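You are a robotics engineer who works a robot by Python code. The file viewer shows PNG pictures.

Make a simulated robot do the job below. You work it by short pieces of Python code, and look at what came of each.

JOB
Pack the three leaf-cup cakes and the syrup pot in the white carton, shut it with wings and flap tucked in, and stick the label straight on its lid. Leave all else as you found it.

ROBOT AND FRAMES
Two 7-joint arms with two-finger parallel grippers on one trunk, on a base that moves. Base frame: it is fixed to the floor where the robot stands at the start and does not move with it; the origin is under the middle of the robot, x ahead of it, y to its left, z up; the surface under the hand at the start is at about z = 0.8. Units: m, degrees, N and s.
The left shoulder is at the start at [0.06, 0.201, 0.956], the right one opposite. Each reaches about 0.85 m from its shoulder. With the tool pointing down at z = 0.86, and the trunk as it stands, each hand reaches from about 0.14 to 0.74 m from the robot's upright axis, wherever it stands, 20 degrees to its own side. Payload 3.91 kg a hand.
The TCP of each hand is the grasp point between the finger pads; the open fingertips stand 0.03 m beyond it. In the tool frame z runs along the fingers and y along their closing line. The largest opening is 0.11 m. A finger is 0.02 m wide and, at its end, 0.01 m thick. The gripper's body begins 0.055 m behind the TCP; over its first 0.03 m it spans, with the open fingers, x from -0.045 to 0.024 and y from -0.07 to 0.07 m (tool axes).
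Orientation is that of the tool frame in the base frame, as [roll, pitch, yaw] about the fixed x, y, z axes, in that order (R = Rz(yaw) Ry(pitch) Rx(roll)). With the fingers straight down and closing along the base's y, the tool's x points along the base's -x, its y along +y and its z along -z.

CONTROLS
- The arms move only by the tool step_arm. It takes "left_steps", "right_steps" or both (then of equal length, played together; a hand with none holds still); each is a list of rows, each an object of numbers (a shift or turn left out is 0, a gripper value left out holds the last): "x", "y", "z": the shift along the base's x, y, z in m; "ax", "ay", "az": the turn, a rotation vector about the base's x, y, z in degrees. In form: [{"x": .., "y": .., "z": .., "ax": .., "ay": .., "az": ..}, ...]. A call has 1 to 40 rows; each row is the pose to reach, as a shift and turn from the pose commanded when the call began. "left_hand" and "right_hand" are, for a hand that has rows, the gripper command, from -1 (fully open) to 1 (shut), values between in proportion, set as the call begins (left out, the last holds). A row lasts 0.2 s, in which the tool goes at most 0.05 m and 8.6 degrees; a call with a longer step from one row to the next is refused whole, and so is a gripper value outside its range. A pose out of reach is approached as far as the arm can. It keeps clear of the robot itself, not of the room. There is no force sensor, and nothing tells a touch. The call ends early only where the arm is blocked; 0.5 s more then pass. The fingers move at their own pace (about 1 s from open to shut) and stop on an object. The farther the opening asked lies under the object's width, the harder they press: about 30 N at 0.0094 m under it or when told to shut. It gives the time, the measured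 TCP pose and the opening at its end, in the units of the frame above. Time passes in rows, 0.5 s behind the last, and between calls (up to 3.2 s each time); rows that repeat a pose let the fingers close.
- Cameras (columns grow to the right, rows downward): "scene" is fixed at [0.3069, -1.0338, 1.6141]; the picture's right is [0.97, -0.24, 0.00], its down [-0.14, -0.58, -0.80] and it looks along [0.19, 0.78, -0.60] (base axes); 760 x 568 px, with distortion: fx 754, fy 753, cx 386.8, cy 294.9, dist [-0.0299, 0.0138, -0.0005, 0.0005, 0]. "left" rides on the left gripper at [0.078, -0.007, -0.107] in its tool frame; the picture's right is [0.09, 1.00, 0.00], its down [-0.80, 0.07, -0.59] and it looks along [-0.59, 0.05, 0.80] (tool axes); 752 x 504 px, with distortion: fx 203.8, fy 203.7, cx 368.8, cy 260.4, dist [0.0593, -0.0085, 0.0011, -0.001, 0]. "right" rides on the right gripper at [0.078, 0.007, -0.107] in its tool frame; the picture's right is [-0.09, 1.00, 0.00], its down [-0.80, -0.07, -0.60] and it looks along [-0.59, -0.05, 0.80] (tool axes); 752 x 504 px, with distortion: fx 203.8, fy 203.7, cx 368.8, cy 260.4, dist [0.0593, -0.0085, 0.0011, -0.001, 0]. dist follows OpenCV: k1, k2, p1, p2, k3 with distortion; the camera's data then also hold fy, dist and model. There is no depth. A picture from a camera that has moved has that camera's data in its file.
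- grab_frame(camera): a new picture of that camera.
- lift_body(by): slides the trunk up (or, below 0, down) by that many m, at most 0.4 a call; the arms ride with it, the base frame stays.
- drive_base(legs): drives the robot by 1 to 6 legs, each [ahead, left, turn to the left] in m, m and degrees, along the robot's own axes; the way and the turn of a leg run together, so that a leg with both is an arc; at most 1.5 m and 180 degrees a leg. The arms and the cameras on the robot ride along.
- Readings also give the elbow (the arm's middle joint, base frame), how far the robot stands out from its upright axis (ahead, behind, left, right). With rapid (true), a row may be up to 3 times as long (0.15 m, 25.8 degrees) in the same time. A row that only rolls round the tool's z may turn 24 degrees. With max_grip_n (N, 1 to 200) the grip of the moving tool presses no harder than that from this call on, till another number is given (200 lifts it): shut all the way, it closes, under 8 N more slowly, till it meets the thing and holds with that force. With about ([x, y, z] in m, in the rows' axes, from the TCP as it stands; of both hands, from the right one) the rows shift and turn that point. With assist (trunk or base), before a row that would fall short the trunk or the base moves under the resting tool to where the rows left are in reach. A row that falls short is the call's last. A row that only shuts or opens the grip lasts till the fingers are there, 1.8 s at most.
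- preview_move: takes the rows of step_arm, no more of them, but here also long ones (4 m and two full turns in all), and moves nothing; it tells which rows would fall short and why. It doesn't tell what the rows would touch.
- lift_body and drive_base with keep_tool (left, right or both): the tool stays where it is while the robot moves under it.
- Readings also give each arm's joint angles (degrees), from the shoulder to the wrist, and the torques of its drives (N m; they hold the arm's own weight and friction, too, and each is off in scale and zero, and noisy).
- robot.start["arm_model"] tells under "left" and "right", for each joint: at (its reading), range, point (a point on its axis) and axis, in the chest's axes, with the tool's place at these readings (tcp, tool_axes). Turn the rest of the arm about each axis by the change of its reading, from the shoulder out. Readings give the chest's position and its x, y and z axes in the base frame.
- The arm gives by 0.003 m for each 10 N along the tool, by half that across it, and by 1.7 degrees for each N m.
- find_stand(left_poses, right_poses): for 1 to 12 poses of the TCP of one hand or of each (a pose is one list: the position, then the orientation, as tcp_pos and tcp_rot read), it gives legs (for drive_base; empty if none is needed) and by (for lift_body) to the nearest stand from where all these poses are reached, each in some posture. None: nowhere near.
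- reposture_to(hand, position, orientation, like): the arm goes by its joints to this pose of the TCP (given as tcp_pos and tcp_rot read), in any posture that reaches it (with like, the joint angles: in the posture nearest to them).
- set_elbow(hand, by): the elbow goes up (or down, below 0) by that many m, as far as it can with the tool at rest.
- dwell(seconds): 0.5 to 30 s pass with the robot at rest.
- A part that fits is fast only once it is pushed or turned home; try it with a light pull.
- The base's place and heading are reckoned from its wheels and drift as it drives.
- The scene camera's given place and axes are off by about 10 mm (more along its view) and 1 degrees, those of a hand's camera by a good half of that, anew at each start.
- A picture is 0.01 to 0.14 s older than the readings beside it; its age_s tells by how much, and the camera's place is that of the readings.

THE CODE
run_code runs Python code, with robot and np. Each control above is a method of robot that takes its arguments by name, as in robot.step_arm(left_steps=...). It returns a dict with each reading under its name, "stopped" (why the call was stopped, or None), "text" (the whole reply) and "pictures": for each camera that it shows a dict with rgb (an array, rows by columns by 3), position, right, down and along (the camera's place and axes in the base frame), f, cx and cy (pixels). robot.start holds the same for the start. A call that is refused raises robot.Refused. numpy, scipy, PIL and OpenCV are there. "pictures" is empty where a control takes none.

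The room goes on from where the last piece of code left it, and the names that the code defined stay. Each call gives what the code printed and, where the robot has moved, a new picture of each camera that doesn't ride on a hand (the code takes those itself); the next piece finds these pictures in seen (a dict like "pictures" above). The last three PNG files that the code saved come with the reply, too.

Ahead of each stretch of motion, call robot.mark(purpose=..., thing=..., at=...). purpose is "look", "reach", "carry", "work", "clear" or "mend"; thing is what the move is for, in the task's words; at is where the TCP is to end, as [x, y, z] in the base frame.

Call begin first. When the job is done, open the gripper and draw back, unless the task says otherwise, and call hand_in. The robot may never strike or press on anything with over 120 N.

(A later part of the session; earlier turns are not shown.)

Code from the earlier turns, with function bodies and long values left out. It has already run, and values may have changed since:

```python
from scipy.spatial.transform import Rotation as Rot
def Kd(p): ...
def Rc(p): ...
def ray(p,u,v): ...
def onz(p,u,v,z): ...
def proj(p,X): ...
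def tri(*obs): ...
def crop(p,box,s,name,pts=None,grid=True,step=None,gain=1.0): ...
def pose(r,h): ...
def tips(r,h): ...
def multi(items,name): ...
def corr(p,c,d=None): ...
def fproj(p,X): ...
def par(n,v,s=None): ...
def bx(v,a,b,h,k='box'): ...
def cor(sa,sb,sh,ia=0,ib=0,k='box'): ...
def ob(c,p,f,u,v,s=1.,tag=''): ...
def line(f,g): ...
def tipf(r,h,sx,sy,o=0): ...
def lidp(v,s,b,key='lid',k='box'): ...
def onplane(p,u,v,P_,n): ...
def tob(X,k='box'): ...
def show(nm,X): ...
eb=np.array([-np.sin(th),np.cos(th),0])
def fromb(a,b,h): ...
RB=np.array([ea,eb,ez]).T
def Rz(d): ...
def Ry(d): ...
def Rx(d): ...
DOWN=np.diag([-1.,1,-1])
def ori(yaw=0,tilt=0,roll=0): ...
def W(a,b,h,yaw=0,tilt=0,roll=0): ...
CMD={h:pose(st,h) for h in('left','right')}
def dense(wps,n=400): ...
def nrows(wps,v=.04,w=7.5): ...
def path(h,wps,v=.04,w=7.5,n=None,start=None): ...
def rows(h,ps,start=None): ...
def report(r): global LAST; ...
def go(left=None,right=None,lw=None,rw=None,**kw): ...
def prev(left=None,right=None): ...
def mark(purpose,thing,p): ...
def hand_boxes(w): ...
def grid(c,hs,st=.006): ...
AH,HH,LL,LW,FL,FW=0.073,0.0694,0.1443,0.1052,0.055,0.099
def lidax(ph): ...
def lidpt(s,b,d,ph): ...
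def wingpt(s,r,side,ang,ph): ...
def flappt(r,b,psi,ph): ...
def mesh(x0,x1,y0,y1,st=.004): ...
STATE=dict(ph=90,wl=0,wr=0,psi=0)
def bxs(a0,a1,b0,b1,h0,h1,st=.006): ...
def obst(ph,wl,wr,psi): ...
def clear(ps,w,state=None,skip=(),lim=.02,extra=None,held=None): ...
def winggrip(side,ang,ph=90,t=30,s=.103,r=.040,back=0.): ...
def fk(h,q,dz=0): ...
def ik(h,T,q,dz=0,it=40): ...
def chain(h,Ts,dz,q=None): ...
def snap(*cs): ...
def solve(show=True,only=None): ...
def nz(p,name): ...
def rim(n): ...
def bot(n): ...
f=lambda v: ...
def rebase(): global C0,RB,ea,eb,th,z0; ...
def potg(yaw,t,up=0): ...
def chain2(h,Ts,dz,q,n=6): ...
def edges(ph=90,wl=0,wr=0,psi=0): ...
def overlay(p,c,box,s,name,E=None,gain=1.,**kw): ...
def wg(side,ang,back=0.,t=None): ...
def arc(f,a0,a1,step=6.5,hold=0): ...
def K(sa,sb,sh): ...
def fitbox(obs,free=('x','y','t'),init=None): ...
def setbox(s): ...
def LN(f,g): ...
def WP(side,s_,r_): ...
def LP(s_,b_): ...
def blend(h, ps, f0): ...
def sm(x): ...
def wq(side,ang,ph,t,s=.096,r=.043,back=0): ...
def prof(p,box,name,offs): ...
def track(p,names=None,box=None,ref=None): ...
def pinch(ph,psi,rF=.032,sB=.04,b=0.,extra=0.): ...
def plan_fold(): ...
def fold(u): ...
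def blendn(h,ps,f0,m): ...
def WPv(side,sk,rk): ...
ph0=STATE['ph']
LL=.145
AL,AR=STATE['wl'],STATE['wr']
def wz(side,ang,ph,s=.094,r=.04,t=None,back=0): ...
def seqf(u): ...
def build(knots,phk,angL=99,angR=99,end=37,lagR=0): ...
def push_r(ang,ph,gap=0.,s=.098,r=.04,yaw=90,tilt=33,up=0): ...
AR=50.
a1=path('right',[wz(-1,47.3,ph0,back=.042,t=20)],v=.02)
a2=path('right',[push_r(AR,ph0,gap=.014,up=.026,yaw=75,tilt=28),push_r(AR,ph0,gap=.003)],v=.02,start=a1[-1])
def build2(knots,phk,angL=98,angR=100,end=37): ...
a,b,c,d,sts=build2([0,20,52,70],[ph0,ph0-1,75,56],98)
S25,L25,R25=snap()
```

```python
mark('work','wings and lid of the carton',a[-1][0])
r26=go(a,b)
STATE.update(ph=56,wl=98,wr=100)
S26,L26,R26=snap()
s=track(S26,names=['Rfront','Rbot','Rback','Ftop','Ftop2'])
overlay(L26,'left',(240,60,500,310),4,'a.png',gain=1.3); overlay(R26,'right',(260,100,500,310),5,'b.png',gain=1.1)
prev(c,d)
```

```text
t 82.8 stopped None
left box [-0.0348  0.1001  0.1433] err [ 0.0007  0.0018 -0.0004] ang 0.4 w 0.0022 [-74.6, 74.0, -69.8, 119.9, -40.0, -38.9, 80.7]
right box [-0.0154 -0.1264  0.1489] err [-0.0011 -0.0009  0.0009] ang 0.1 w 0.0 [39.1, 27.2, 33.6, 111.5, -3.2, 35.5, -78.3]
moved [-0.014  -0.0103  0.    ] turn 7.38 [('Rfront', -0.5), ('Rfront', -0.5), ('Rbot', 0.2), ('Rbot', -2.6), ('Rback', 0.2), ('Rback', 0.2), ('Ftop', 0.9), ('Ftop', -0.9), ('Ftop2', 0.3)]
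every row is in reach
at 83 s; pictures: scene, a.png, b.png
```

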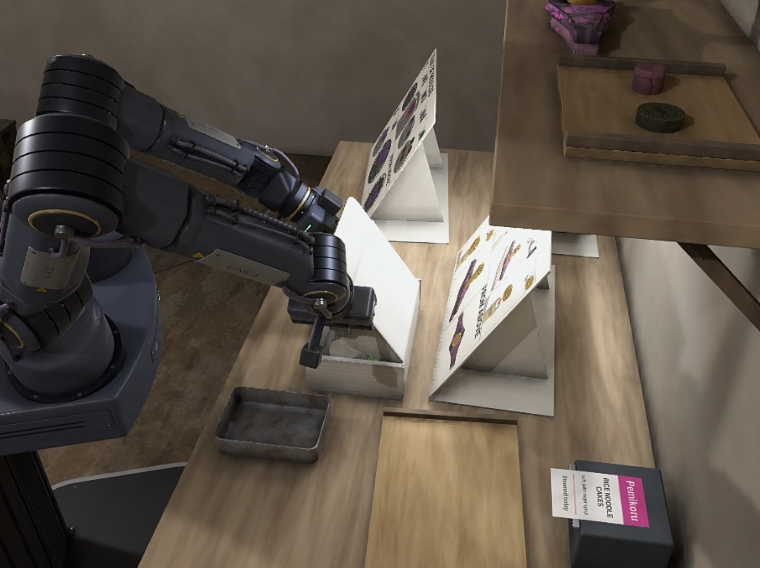

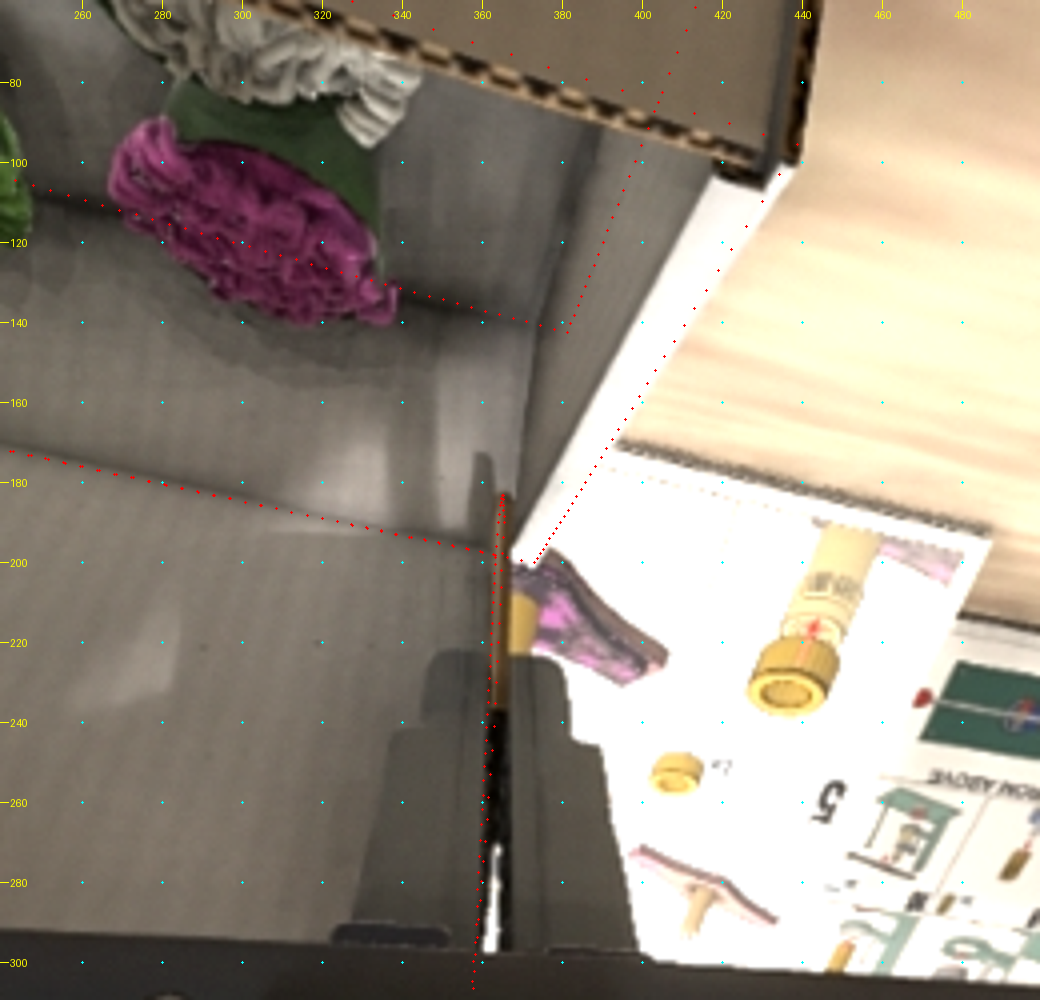

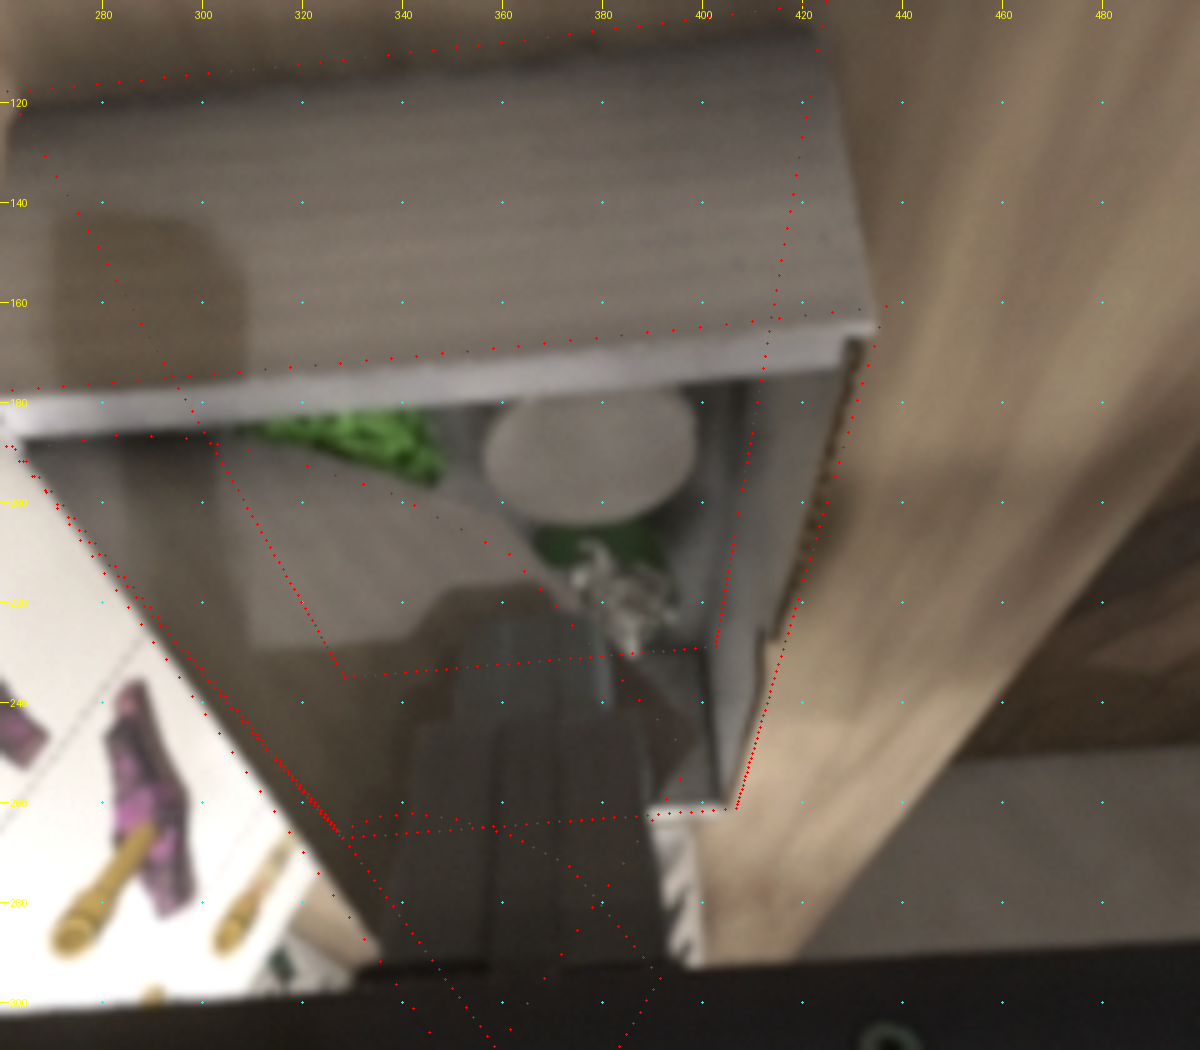

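```python
d=[(p+eb*.002*min(1,(i+1)/2),Rm) for i,(p,Rm) in enumerate(d)]
r27=go(c,d)
STATE.update(ph=37,wl=98,wr=98)
S27,L27,R27=snap()
overlay(L27,'left',(100,60,500,310),3,'a.png',gain=1.3); overlay(R27,'right',(220,100,500,310),5,'b.png',gain=1.1); overlay(S27,'scene',(270,200,440,410),5,'c.png')
```

```text
t 84.9 stopped None
left box [-0.0548  0.0989  0.1039] err [-0.0011  0.0006 -0.0002] ang 0.5 w 0.0022 [-75.7, 97.6, -64.3, 126.9, 2.7, -63.0, 69.9]
right box [-0.0303 -0.124   0.1155] err [-0.0016 -0.0008 -0.0008] ang 0.1 w 0.0 [39.3, 30.4, 32.0, 115.3, -4.8, 29.0, -79.1]
at 85 s; pictures: scene, a.png, b.png, c.png
```

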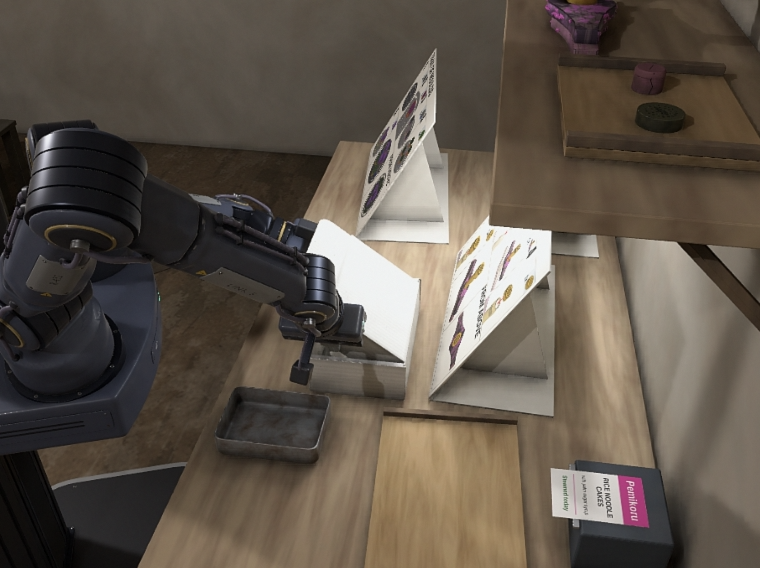

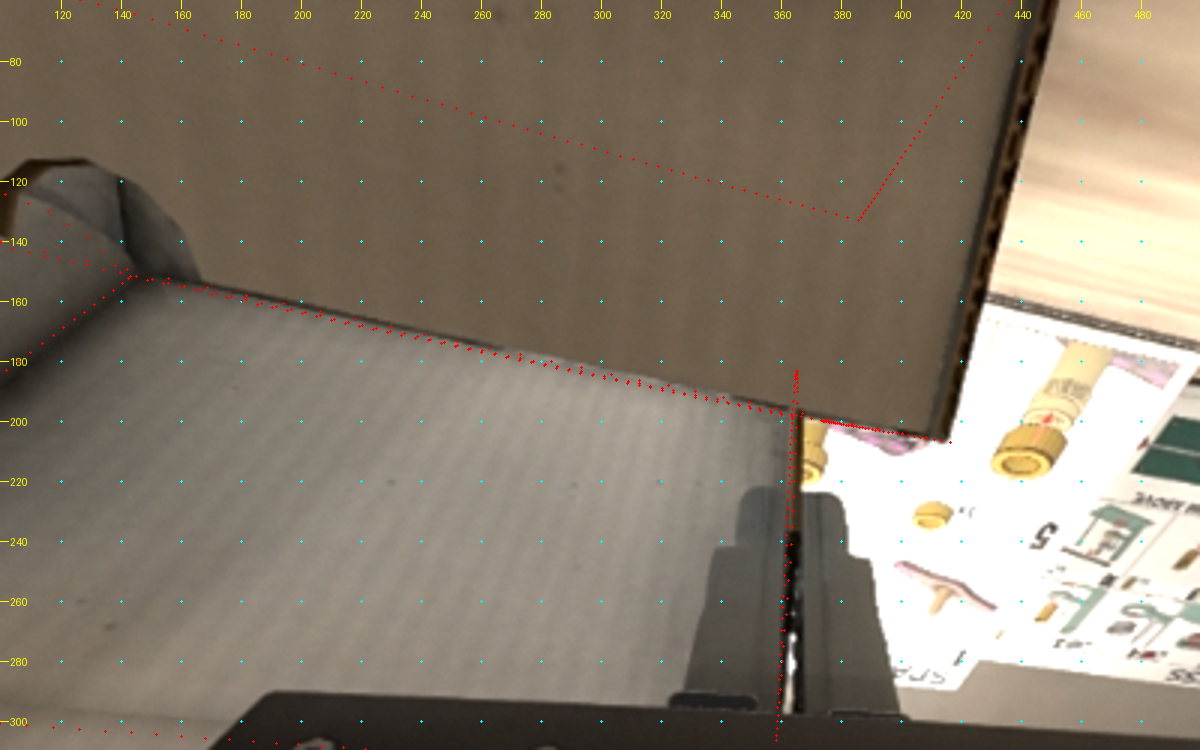

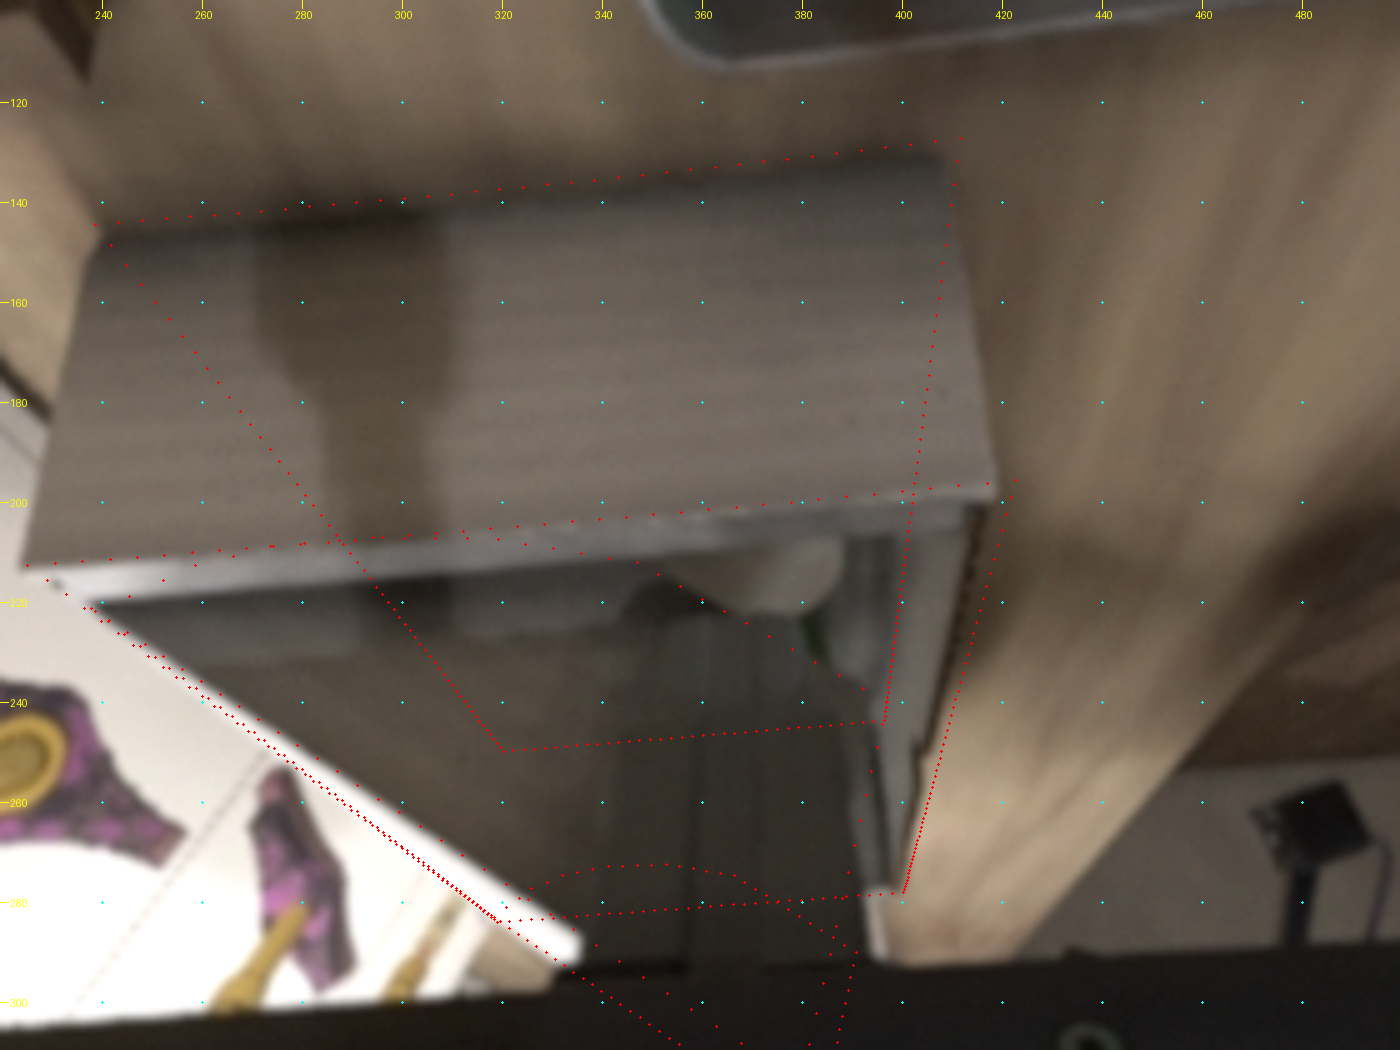

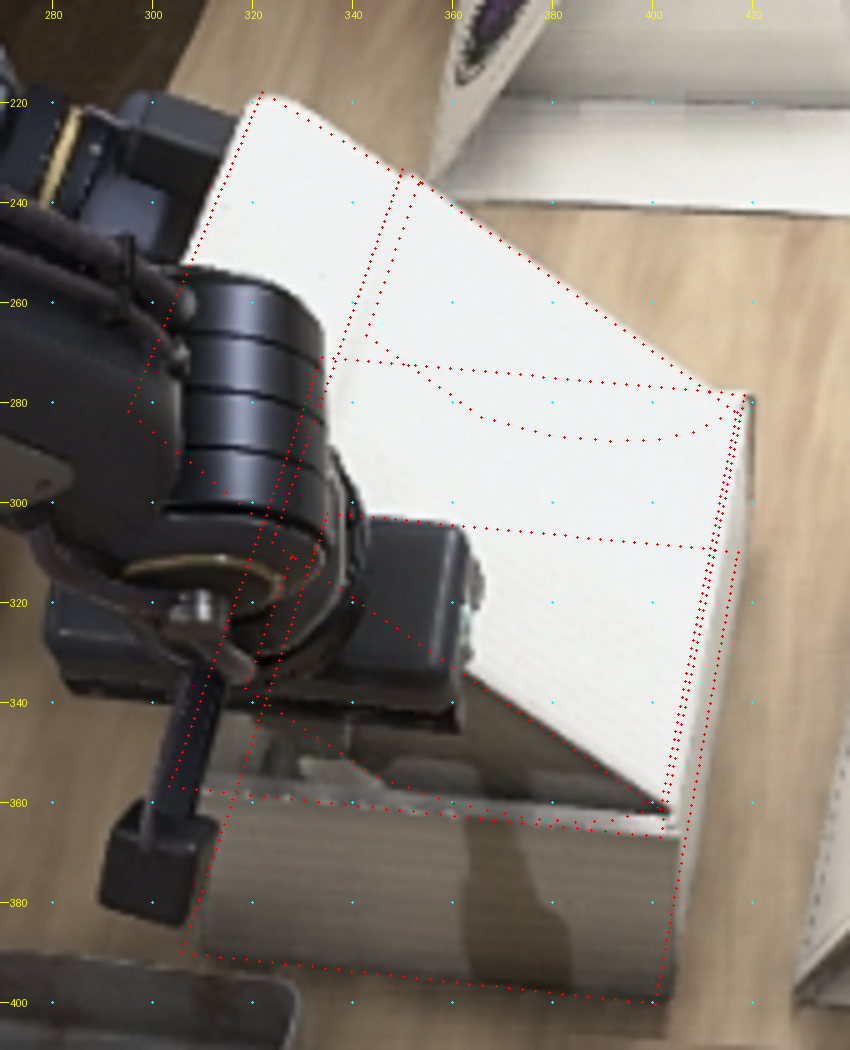

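```python
s=fitbox([('scene',S27,K(1,-1,1),405.3,366.3),('scene',S27,K(1,-1,0),403.7,399),('scene',S27,K(-1,-1,0),309.3,390),('scene',S27,K(1,1,1),420,278.3),('right',R27,K(-1,-1,1),418.8,197.7),('right',R27,K(1,-1,1),223.5,213.3),('left',L27,K(-1,1,1),416,207)])
setbox(s)
def ffold(psi,ph=37,w=.064,rF=.034,b=0.,gap=0.,tilt=0.):
    # front finger's tip on the flap's outer face, back finger in the air
    es,ed=lidax(ph); a=np.radians(psi); ef=es*np.cos(a)+ed*np.sin(a); nf=es*np.sin(a)-ed*np.cos(a)
    Rb=Ry(-tilt)@Rz(90)@DOWN; F=lidpt(LL,b,0,ph)+rF*ef+(.0015+gap)*nf
    pen=max(0,-(.009*Rb[:,1])@nf)   # outer corner touches first while the flap still rises
    F=F+nf*pen
    return fromb(*(F-Rb@[0,w/2,.03])),RB@Rb
wps=[push_r(100,37,gap=.025,up=.025),W(-.035,-.145,.2,90,22),W(-.04,-.08,.245,90,8),ffold(0,gap=.02),ffold(0,gap=.004)]
pr=path('right',wps,v=.03); clear(pr[:3],.0,lim=.03); clear(pr[3:],.064,lim=.03)
ff=arc(lambda x:ffold(x),0,62,step=7); clear(ff,.064,[dict(STATE,psi=x) for x in arc(lambda x:x,0,62,step=7)])
prev(right=pr+ff); print(len(pr),len(ff),r27['left_elbow'],tob(r27['left_elbow']),tob(r27['right_elbow']))
print(tob(ff[-1][0]),tob(pinch(37,62,rF=.034)[0][0]),pinch(37,62,rF=.034)[1])
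```

```text
{'x': 0.5135, 'y': -0.0875, 't': -21.0074} moved [ 0.0008 -0.0117  0.    ] turn 0.51 res [-1.4  0.1 -0.8  0.7 -1.2 -0.2 -0.1 -0.2 -1.  -0.7 -1.1  0.9  0.7  0.1]
clear [((0.0098, 0), ('tip', 'wr')), ((0.02, 0), ('fing', 'wr')), ((0.0208, 2), ('tip', 'lid')), ((0.0215, 0), ('fing', 'lid')), ((0.0244, 0), ('tip', 'walls')), ((0.0272, 2), ('tip', 'flap'))]
clear [((0.005, 8), ('tip', 'flap')), ((0.0227, 8), ('fing', 'flap'))]
clear [((0.0011, 1), ('tip', 'flap')), ((0.0093, 10), ('tip', 'lid')), ((0.0196, 0), ('fing', 'flap'))]
right hand would fall short: row 8, 10, 11, 12, 13, 14, 15, 16, 17, 18 (row 8: the arm would meet the other arm; short by 0.028 m and 3.0 degrees; no clear posture reaches the last pose from here; it does with the base 0.141 m ahead and 0.141 to the left; it does with the tool turned by [27.0, 12.0, 0.0] degrees about the base axes; with assist the robot looks for a place from which the rows are in reach)
12 11 [0.1451, -0.1155, 1.1364] [-0.3339 -0.1582  0.3344] [-0.1887 -0.4086  0.4982]
[-0.0418 -0.      0.1737] [-0.0371 -0.      0.1684] 0.06504893845682473
at 85 s; pictures: scene
```

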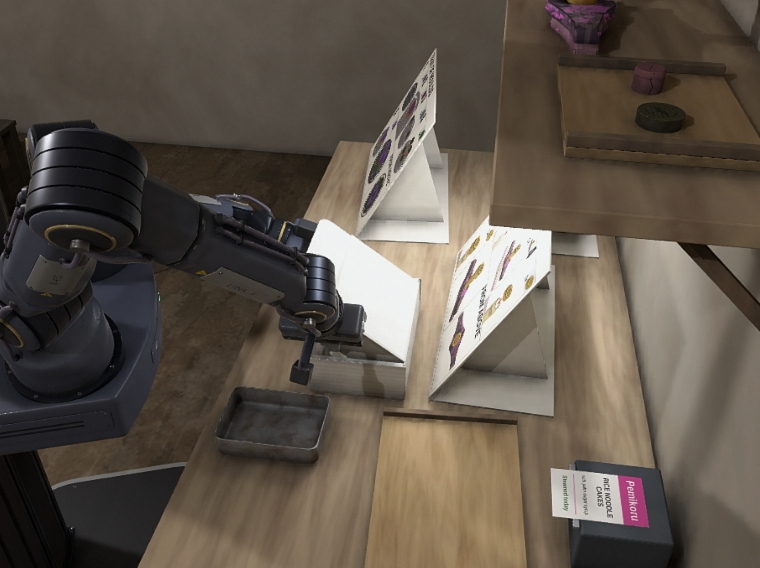

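```python
q=np.array(r27['left_joint angles'],float); T=fk('left',q,.11)[:2]
for k in range(16):
    p,Rm,pts,axs=fk('left',q,.11); J=np.vstack([np.cross(axs,p-pts).T,.3*axs.T]); nv=np.linalg.svd(J)[2][-1]
    if k==0: nv*=np.sign(fk('left',q+nv,.11)[2][3][2]-pts[3][2])
    else: nv*=np.sign(nv@last)
    last=nv; print(q.round(),pts[3].round(3),tob(pts[3]).round(2))
    q=q+nv*12
    for _ in range(3):
        p,Rm,pts,axs=fk('left',q,.11); J=np.vstack([np.cross(axs,p-pts).T,.3*axs.T]); q=q+np.degrees(np.linalg.pinv(J)@np.r_[T[0]-p,.3*Rot.from_matrix(T[1]@Rm.T).as_rotvec()])
```

```text
[-76.  98. -64. 127.   3. -63.  70.] [ 0.142 -0.119  1.136] [-0.34 -0.16  0.33]
[-72.  91. -60. 127.   3. -63.  61.] [ 0.162 -0.104  1.17 ] [-0.32 -0.14  0.37]
[-69.  85. -56. 127.   4. -64.  53.] [ 0.182 -0.084  1.201] [-0.31 -0.12  0.4 ]
[-64.  80. -51. 127.   5. -65.  44.] [ 0.203 -0.06   1.227] [-0.3  -0.09  0.42]
[-60.  74. -46. 127.   5. -65.  36.] [ 0.223 -0.032  1.248] [-0.29 -0.05  0.45]
[-55.  70. -40. 127.   6. -66.  28.] [ 0.243 -0.002  1.264] [-0.28 -0.02  0.46]
[-49.  66. -34. 127.   6. -67.  20.] [0.262 0.03  1.276] [-0.28  0.02  0.47]
[-43.  63. -28. 127.   6. -67.  13.] [0.279 0.062 1.282] [-0.27  0.06  0.48]
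[-37.  60. -21. 127.   6. -68.   6.] [0.295 0.094 1.285] [-0.27  0.09  0.48]
[-30.  58. -14. 127.   6. -69.  -1.] [0.309 0.127 1.282] [-0.27  0.13  0.48]
[-23.  57.  -7. 127.   6. -69.  -8.] [0.321 0.158 1.277] [-0.27  0.16  0.47]
[-16.  57.   0. 127.   6. -70. -14.] [0.331 0.189 1.267] [-0.27  0.19  0.47]
[-10.  57.   8. 127.   5. -71. -21.] [0.34  0.219 1.254] [-0.27  0.22  0.45]
[ -3.  59.  15. 127.   5. -71. -28.] [0.347 0.249 1.237] [-0.28  0.25  0.44]
[  4.  60.  22. 127.   5. -72. -35.] [0.353 0.277 1.217] [-0.28  0.28  0.41]
[ 10.  63.  28. 127.   4. -72. -42.] [0.356 0.304 1.192] [-0.29  0.31  0.39]
at 85 s; pictures: none, as the robot has not moved
```

```python
mark('work','lid of the carton',CMD['left'][0])
r=robot.set_elbow(hand='left',by=.147); report(r); print(tob(r['left_elbow']))
prev(right=pr+ff+[pinch(27,100)[0],pinch(16,108)[0]])
S28,L28,R28=snap()
overlay(R28,'right',(220,100,500,310),4,'b.png',gain=1.1); overlay(S28,'scene',(270,200,440,410),4,'c.png')
```

```text
t 86.4 stopped None
left box [-0.057   0.0975  0.1044] err [-0.0009  0.0003  0.0003] ang 0.3 w 0.0022 [-46.6, 64.1, -31.3, 127.0, 6.2, -66.5, 17.3]
right box [-0.0338 -0.1251  0.116 ] err [-0.0017 -0.0007 -0.0003] ang 0.1 w 0.0 [39.4, 30.2, 32.2, 115.3, -4.6, 29.2, -79.2]
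[-0.2738  0.0361  0.4781]
every row is in reach
at 86 s; pictures: scene, b.png, c.png
```

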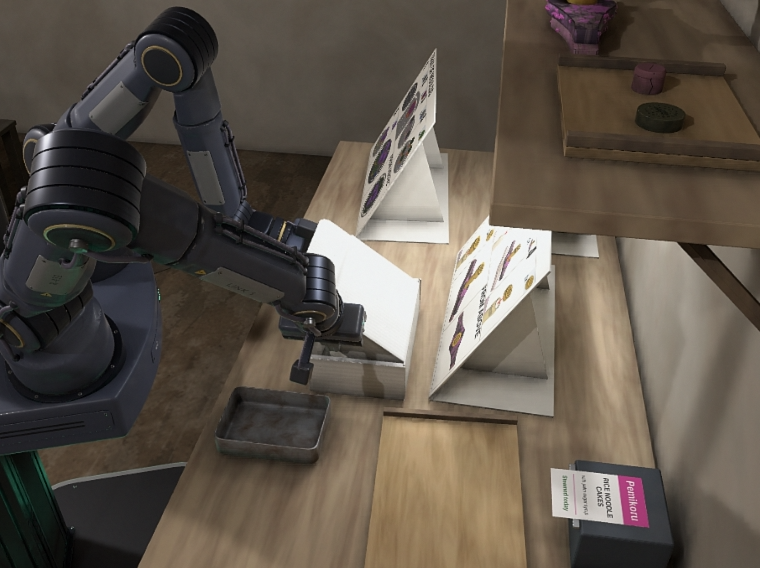

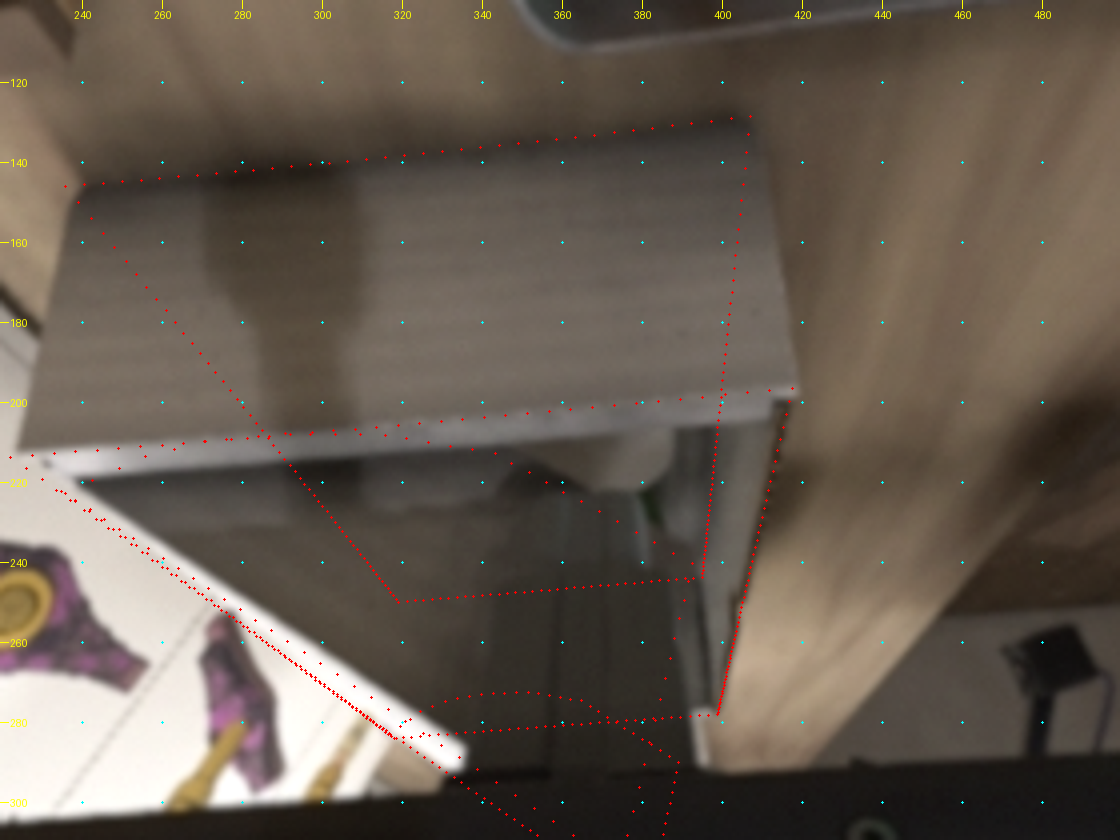

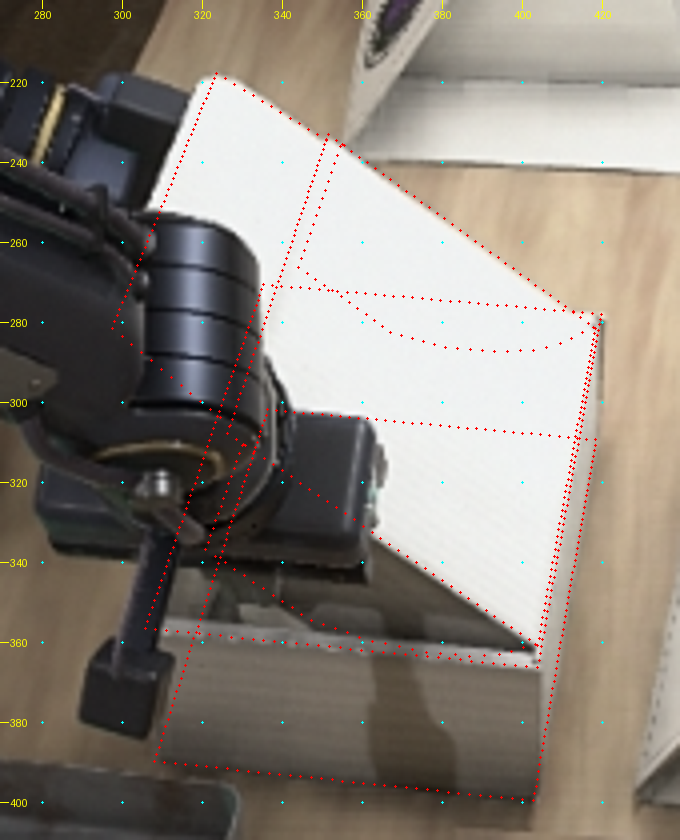

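```python
mark('reach','flap of the carton',pr[-1][0])
r29=go(right=pr,rw=.064)
STATE.update(wr=90)
S29,L29,R29=snap()
s=track(S29,names=['Rfront','Rbot','Rback','Rtop'])
overlay(R29,'right',(200,60,540,310),4,'b.png',gain=1.); overlay(S29,'scene',(270,200,440,410),5,'c.png')
```

```text
t 89.3 stopped None
left box [-0.055   0.0975  0.104 ] err [ 0.0011  0.0004 -0.0001] ang 0.2 w 0.0022 [-46.8, 64.1, -31.4, 127.0, 6.2, -66.4, 17.4]
right box [-0.0313 -0.0002  0.2164] err [-0.0004 -0.0002  0.0006] ang 0.2 w 0.0634 [-4.1, 37.9, 27.3, 88.0, -36.2, 71.9, -25.2]
moved [-0.001  -0.0123  0.    ] turn 1.96 [('Rfront', -0.1), ('Rfront', -0.1), ('Rbot', -0.0), ('Rbot', 0.1), ('Rback', 0.0), ('Rback', 0.1), ('Rtop', 0.1), ('Rtop', -0.3)]
at 89 s; pictures: scene, b.png, c.png
```

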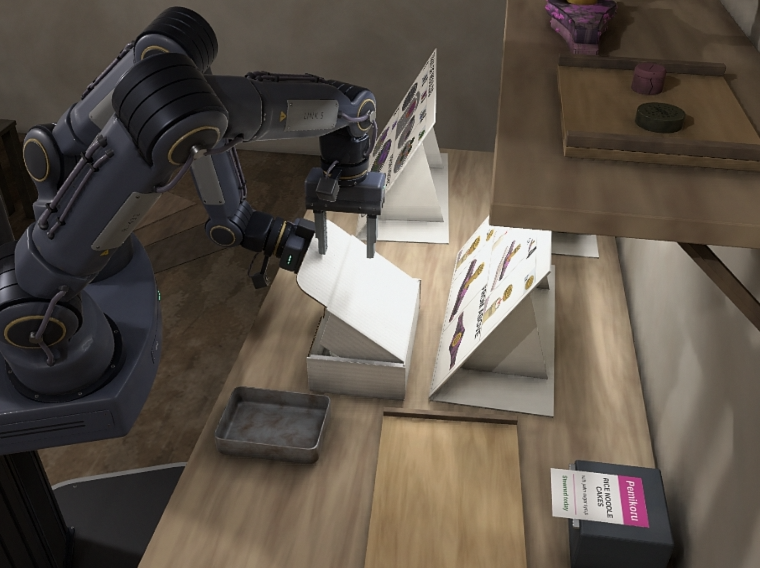

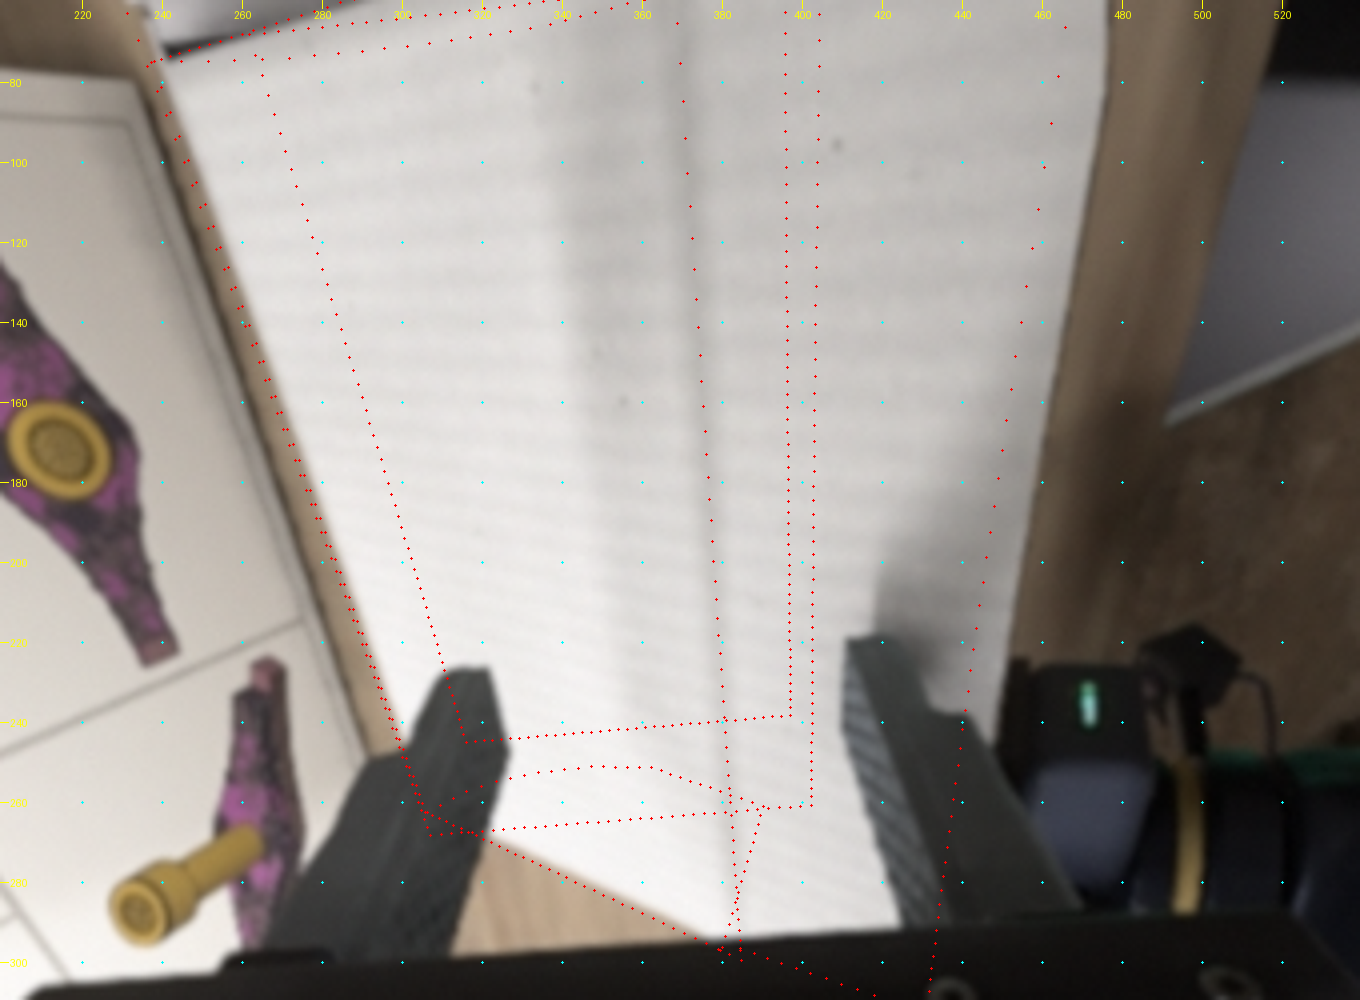

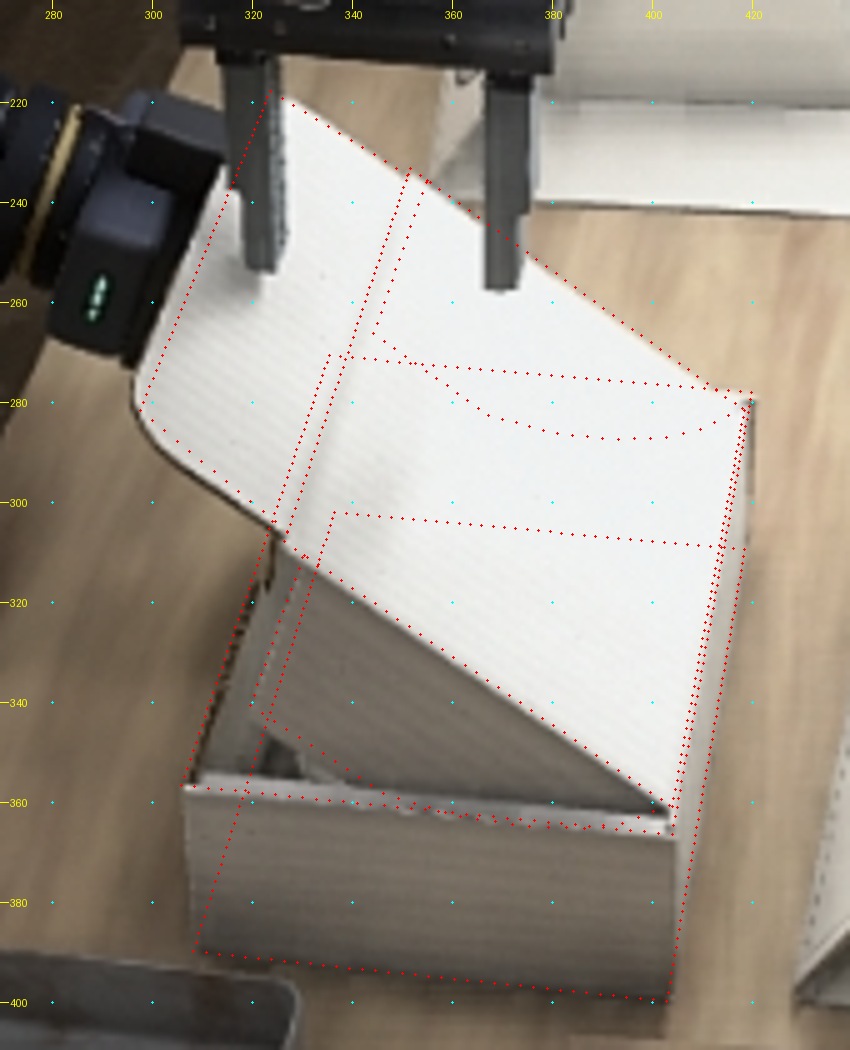

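```python
def LD(s_,b_,d_): return lambda s:lidpt(s[s_] if isinstance(s_,str) else s_,b_,d_,s['ph'])
def FP(r_,b_,d_=0): return lambda s:flappt(s[r_] if isinstance(r_,str) else r_,b_,s['psi'],s['ph'])
obs=[('scene',S29,K(-1,-1,1),306.5,357),('scene',S29,K(1,-1,1),405,366.5),('scene',S29,K(1,-1,0),403.3,399),('scene',S29,K(-1,-1,0),309,390),('scene',S29,K(1,1,1),420.3,279),
 ('right',R29,LN(LD(LL,0,-.0015),LD(LL,.1,-.0015)),370,70),('right',R29,LN(LD(LL,0,-.0015),LD(LL,.1,-.0015)),381,250),
 ('right',R29,LN(FP('FL',0),FP('FL',.1)),476,70),('right',R29,LN(FP('FL',0),FP('FL',.1)),448.5,243),
 ('scene',S29,LD(LL,-LW,-.0015),325.7,308.7),('scene',S29,LN(FP('FL',0),FP('FL',.1)),296.5,274),('scene',S29,LN(FP('FL',0),FP('FL',.1)),314,233),('scene',S29,LN(LD(0,LW,-.0015),LD(.1,LW,-.0015)),380,254),
 ('scene',S29,LN(LD(0,-LW,-.0015),LD(.1,-LW,-.0015)),360,331.5),('left',L29,K(-1,1,1),416,207)]
s=fitbox(obs,free=('x','y','t','ph','FL'),init={'FL':.056})
crop(L29,(0,100,460,320),3,'a.png',gain=1.3)
```

```text
{'x': 0.514, 'y': -0.0891, 't': -20.8806, 'ph': 35.5285, 'FL': 0.0599} moved [ 0.0018 -0.0129  0.    ] turn 0.64 res [-0.1  0.3 -0.3  0.5  0.3  1.3 -0.2  0.5 -0.  -0.5 -0.6  0.8  0.8 -1.1
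  0.5  0.6 -0.5  0.1  0.3 -0.1  0.8 -0.8]
at 89 s; pictures: a.png
```

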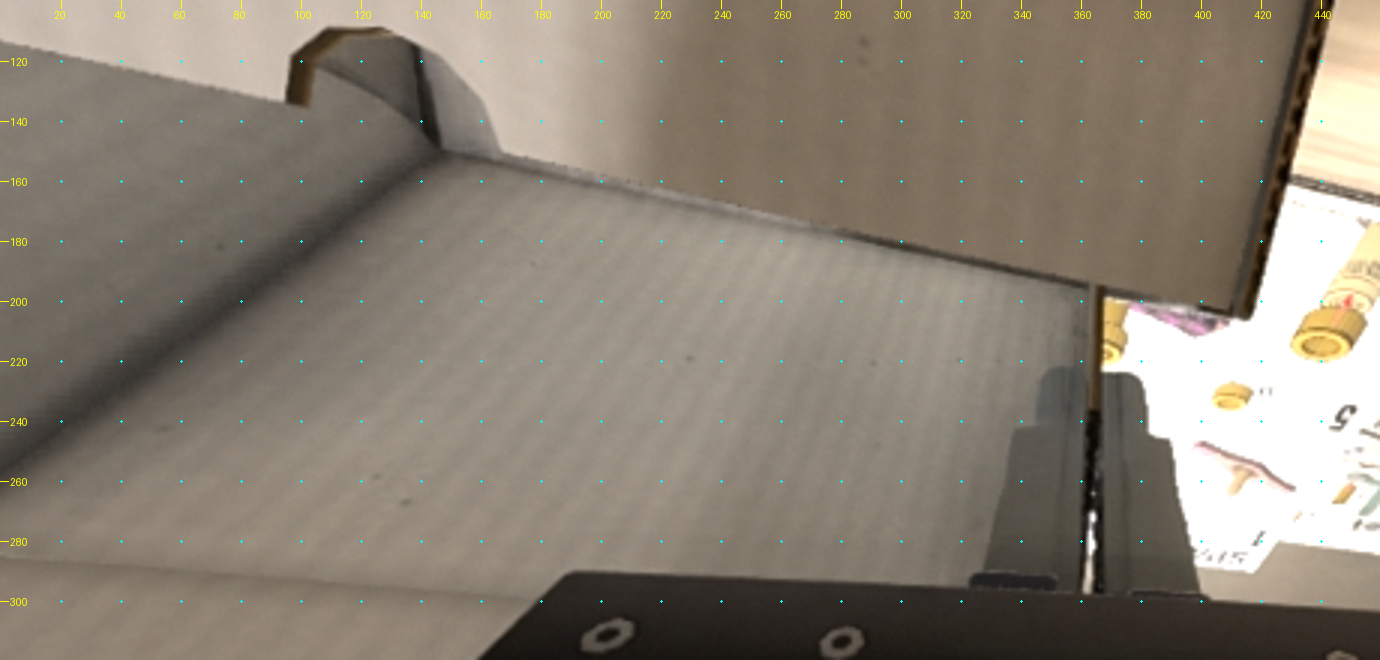

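```python
s['ph']=35.8; setbox(s); FL=.0595
def pin(ph,psi,w,rF=.036,b=0.):
    from scipy.optimize import brentq
    sB=brentq(lambda x:pinch(ph,psi,rF,x)[1]-w,.005,.12); return pinch(ph,psi,rF,sB,b)[0],sB
T55,sB=pin(35.8,55,.0635); t55=np.degrees(np.arcsin((RB.T@T55[1])[0,2])); print(sB,t55,tob(T55[0]))
pss=arc(lambda x:x,0,55,step=6.5)
ff=[ffold(x,35.8,.0635,.036,tilt=t55*sm((x-15)/40)) for x in pss]; print(tob(ff[-1][0]))
ff=blendn('right',ff,ffold(0,35.8,.0635,.036),3)
clear(ff,.0635,[dict(STATE,psi=x) for x in pss]); prev(right=ff)
mark('work','flap of the carton',ff[-1][0])
r30=go(right=ff)
STATE.update(psi=55)
S30,L30,R30=snap()
overlay(R30,'right',(200,60,540,310),4,'b.png'); overlay(S30,'scene',(270,200,440,410),5,'c.png');overlay(L30,'left',(0,100,460,320),3,'a.png',gain=1.3)
```

```text
0.03401962922431289 -7.4748820649307905 [-0.0432  0.      0.1694]
[-0.0432 -0.      0.1694]
clear [((0.0015, 5), ('tip', 'flap')), ((0.0019, 10), ('tip', 'lid'))]
every row is in reach
t 91.8 stopped None
left box [-0.0554  0.0982  0.1009] err [ 0.0015 -0.0004 -0.0032] ang 3.0 w 0.0022 [-45.7, 66.8, -31.0, 126.6, 6.3, -71.6, 17.9]
right box [-0.044   0.0006  0.1819] err [-0.0008  0.0006  0.0125] ang 2.2 w 0.0644 [-0.5, 42.8, 28.1, 86.8, -31.1, 72.8, -29.2]
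at 92 s; pictures: scene, b.png, c.png, a.png
```

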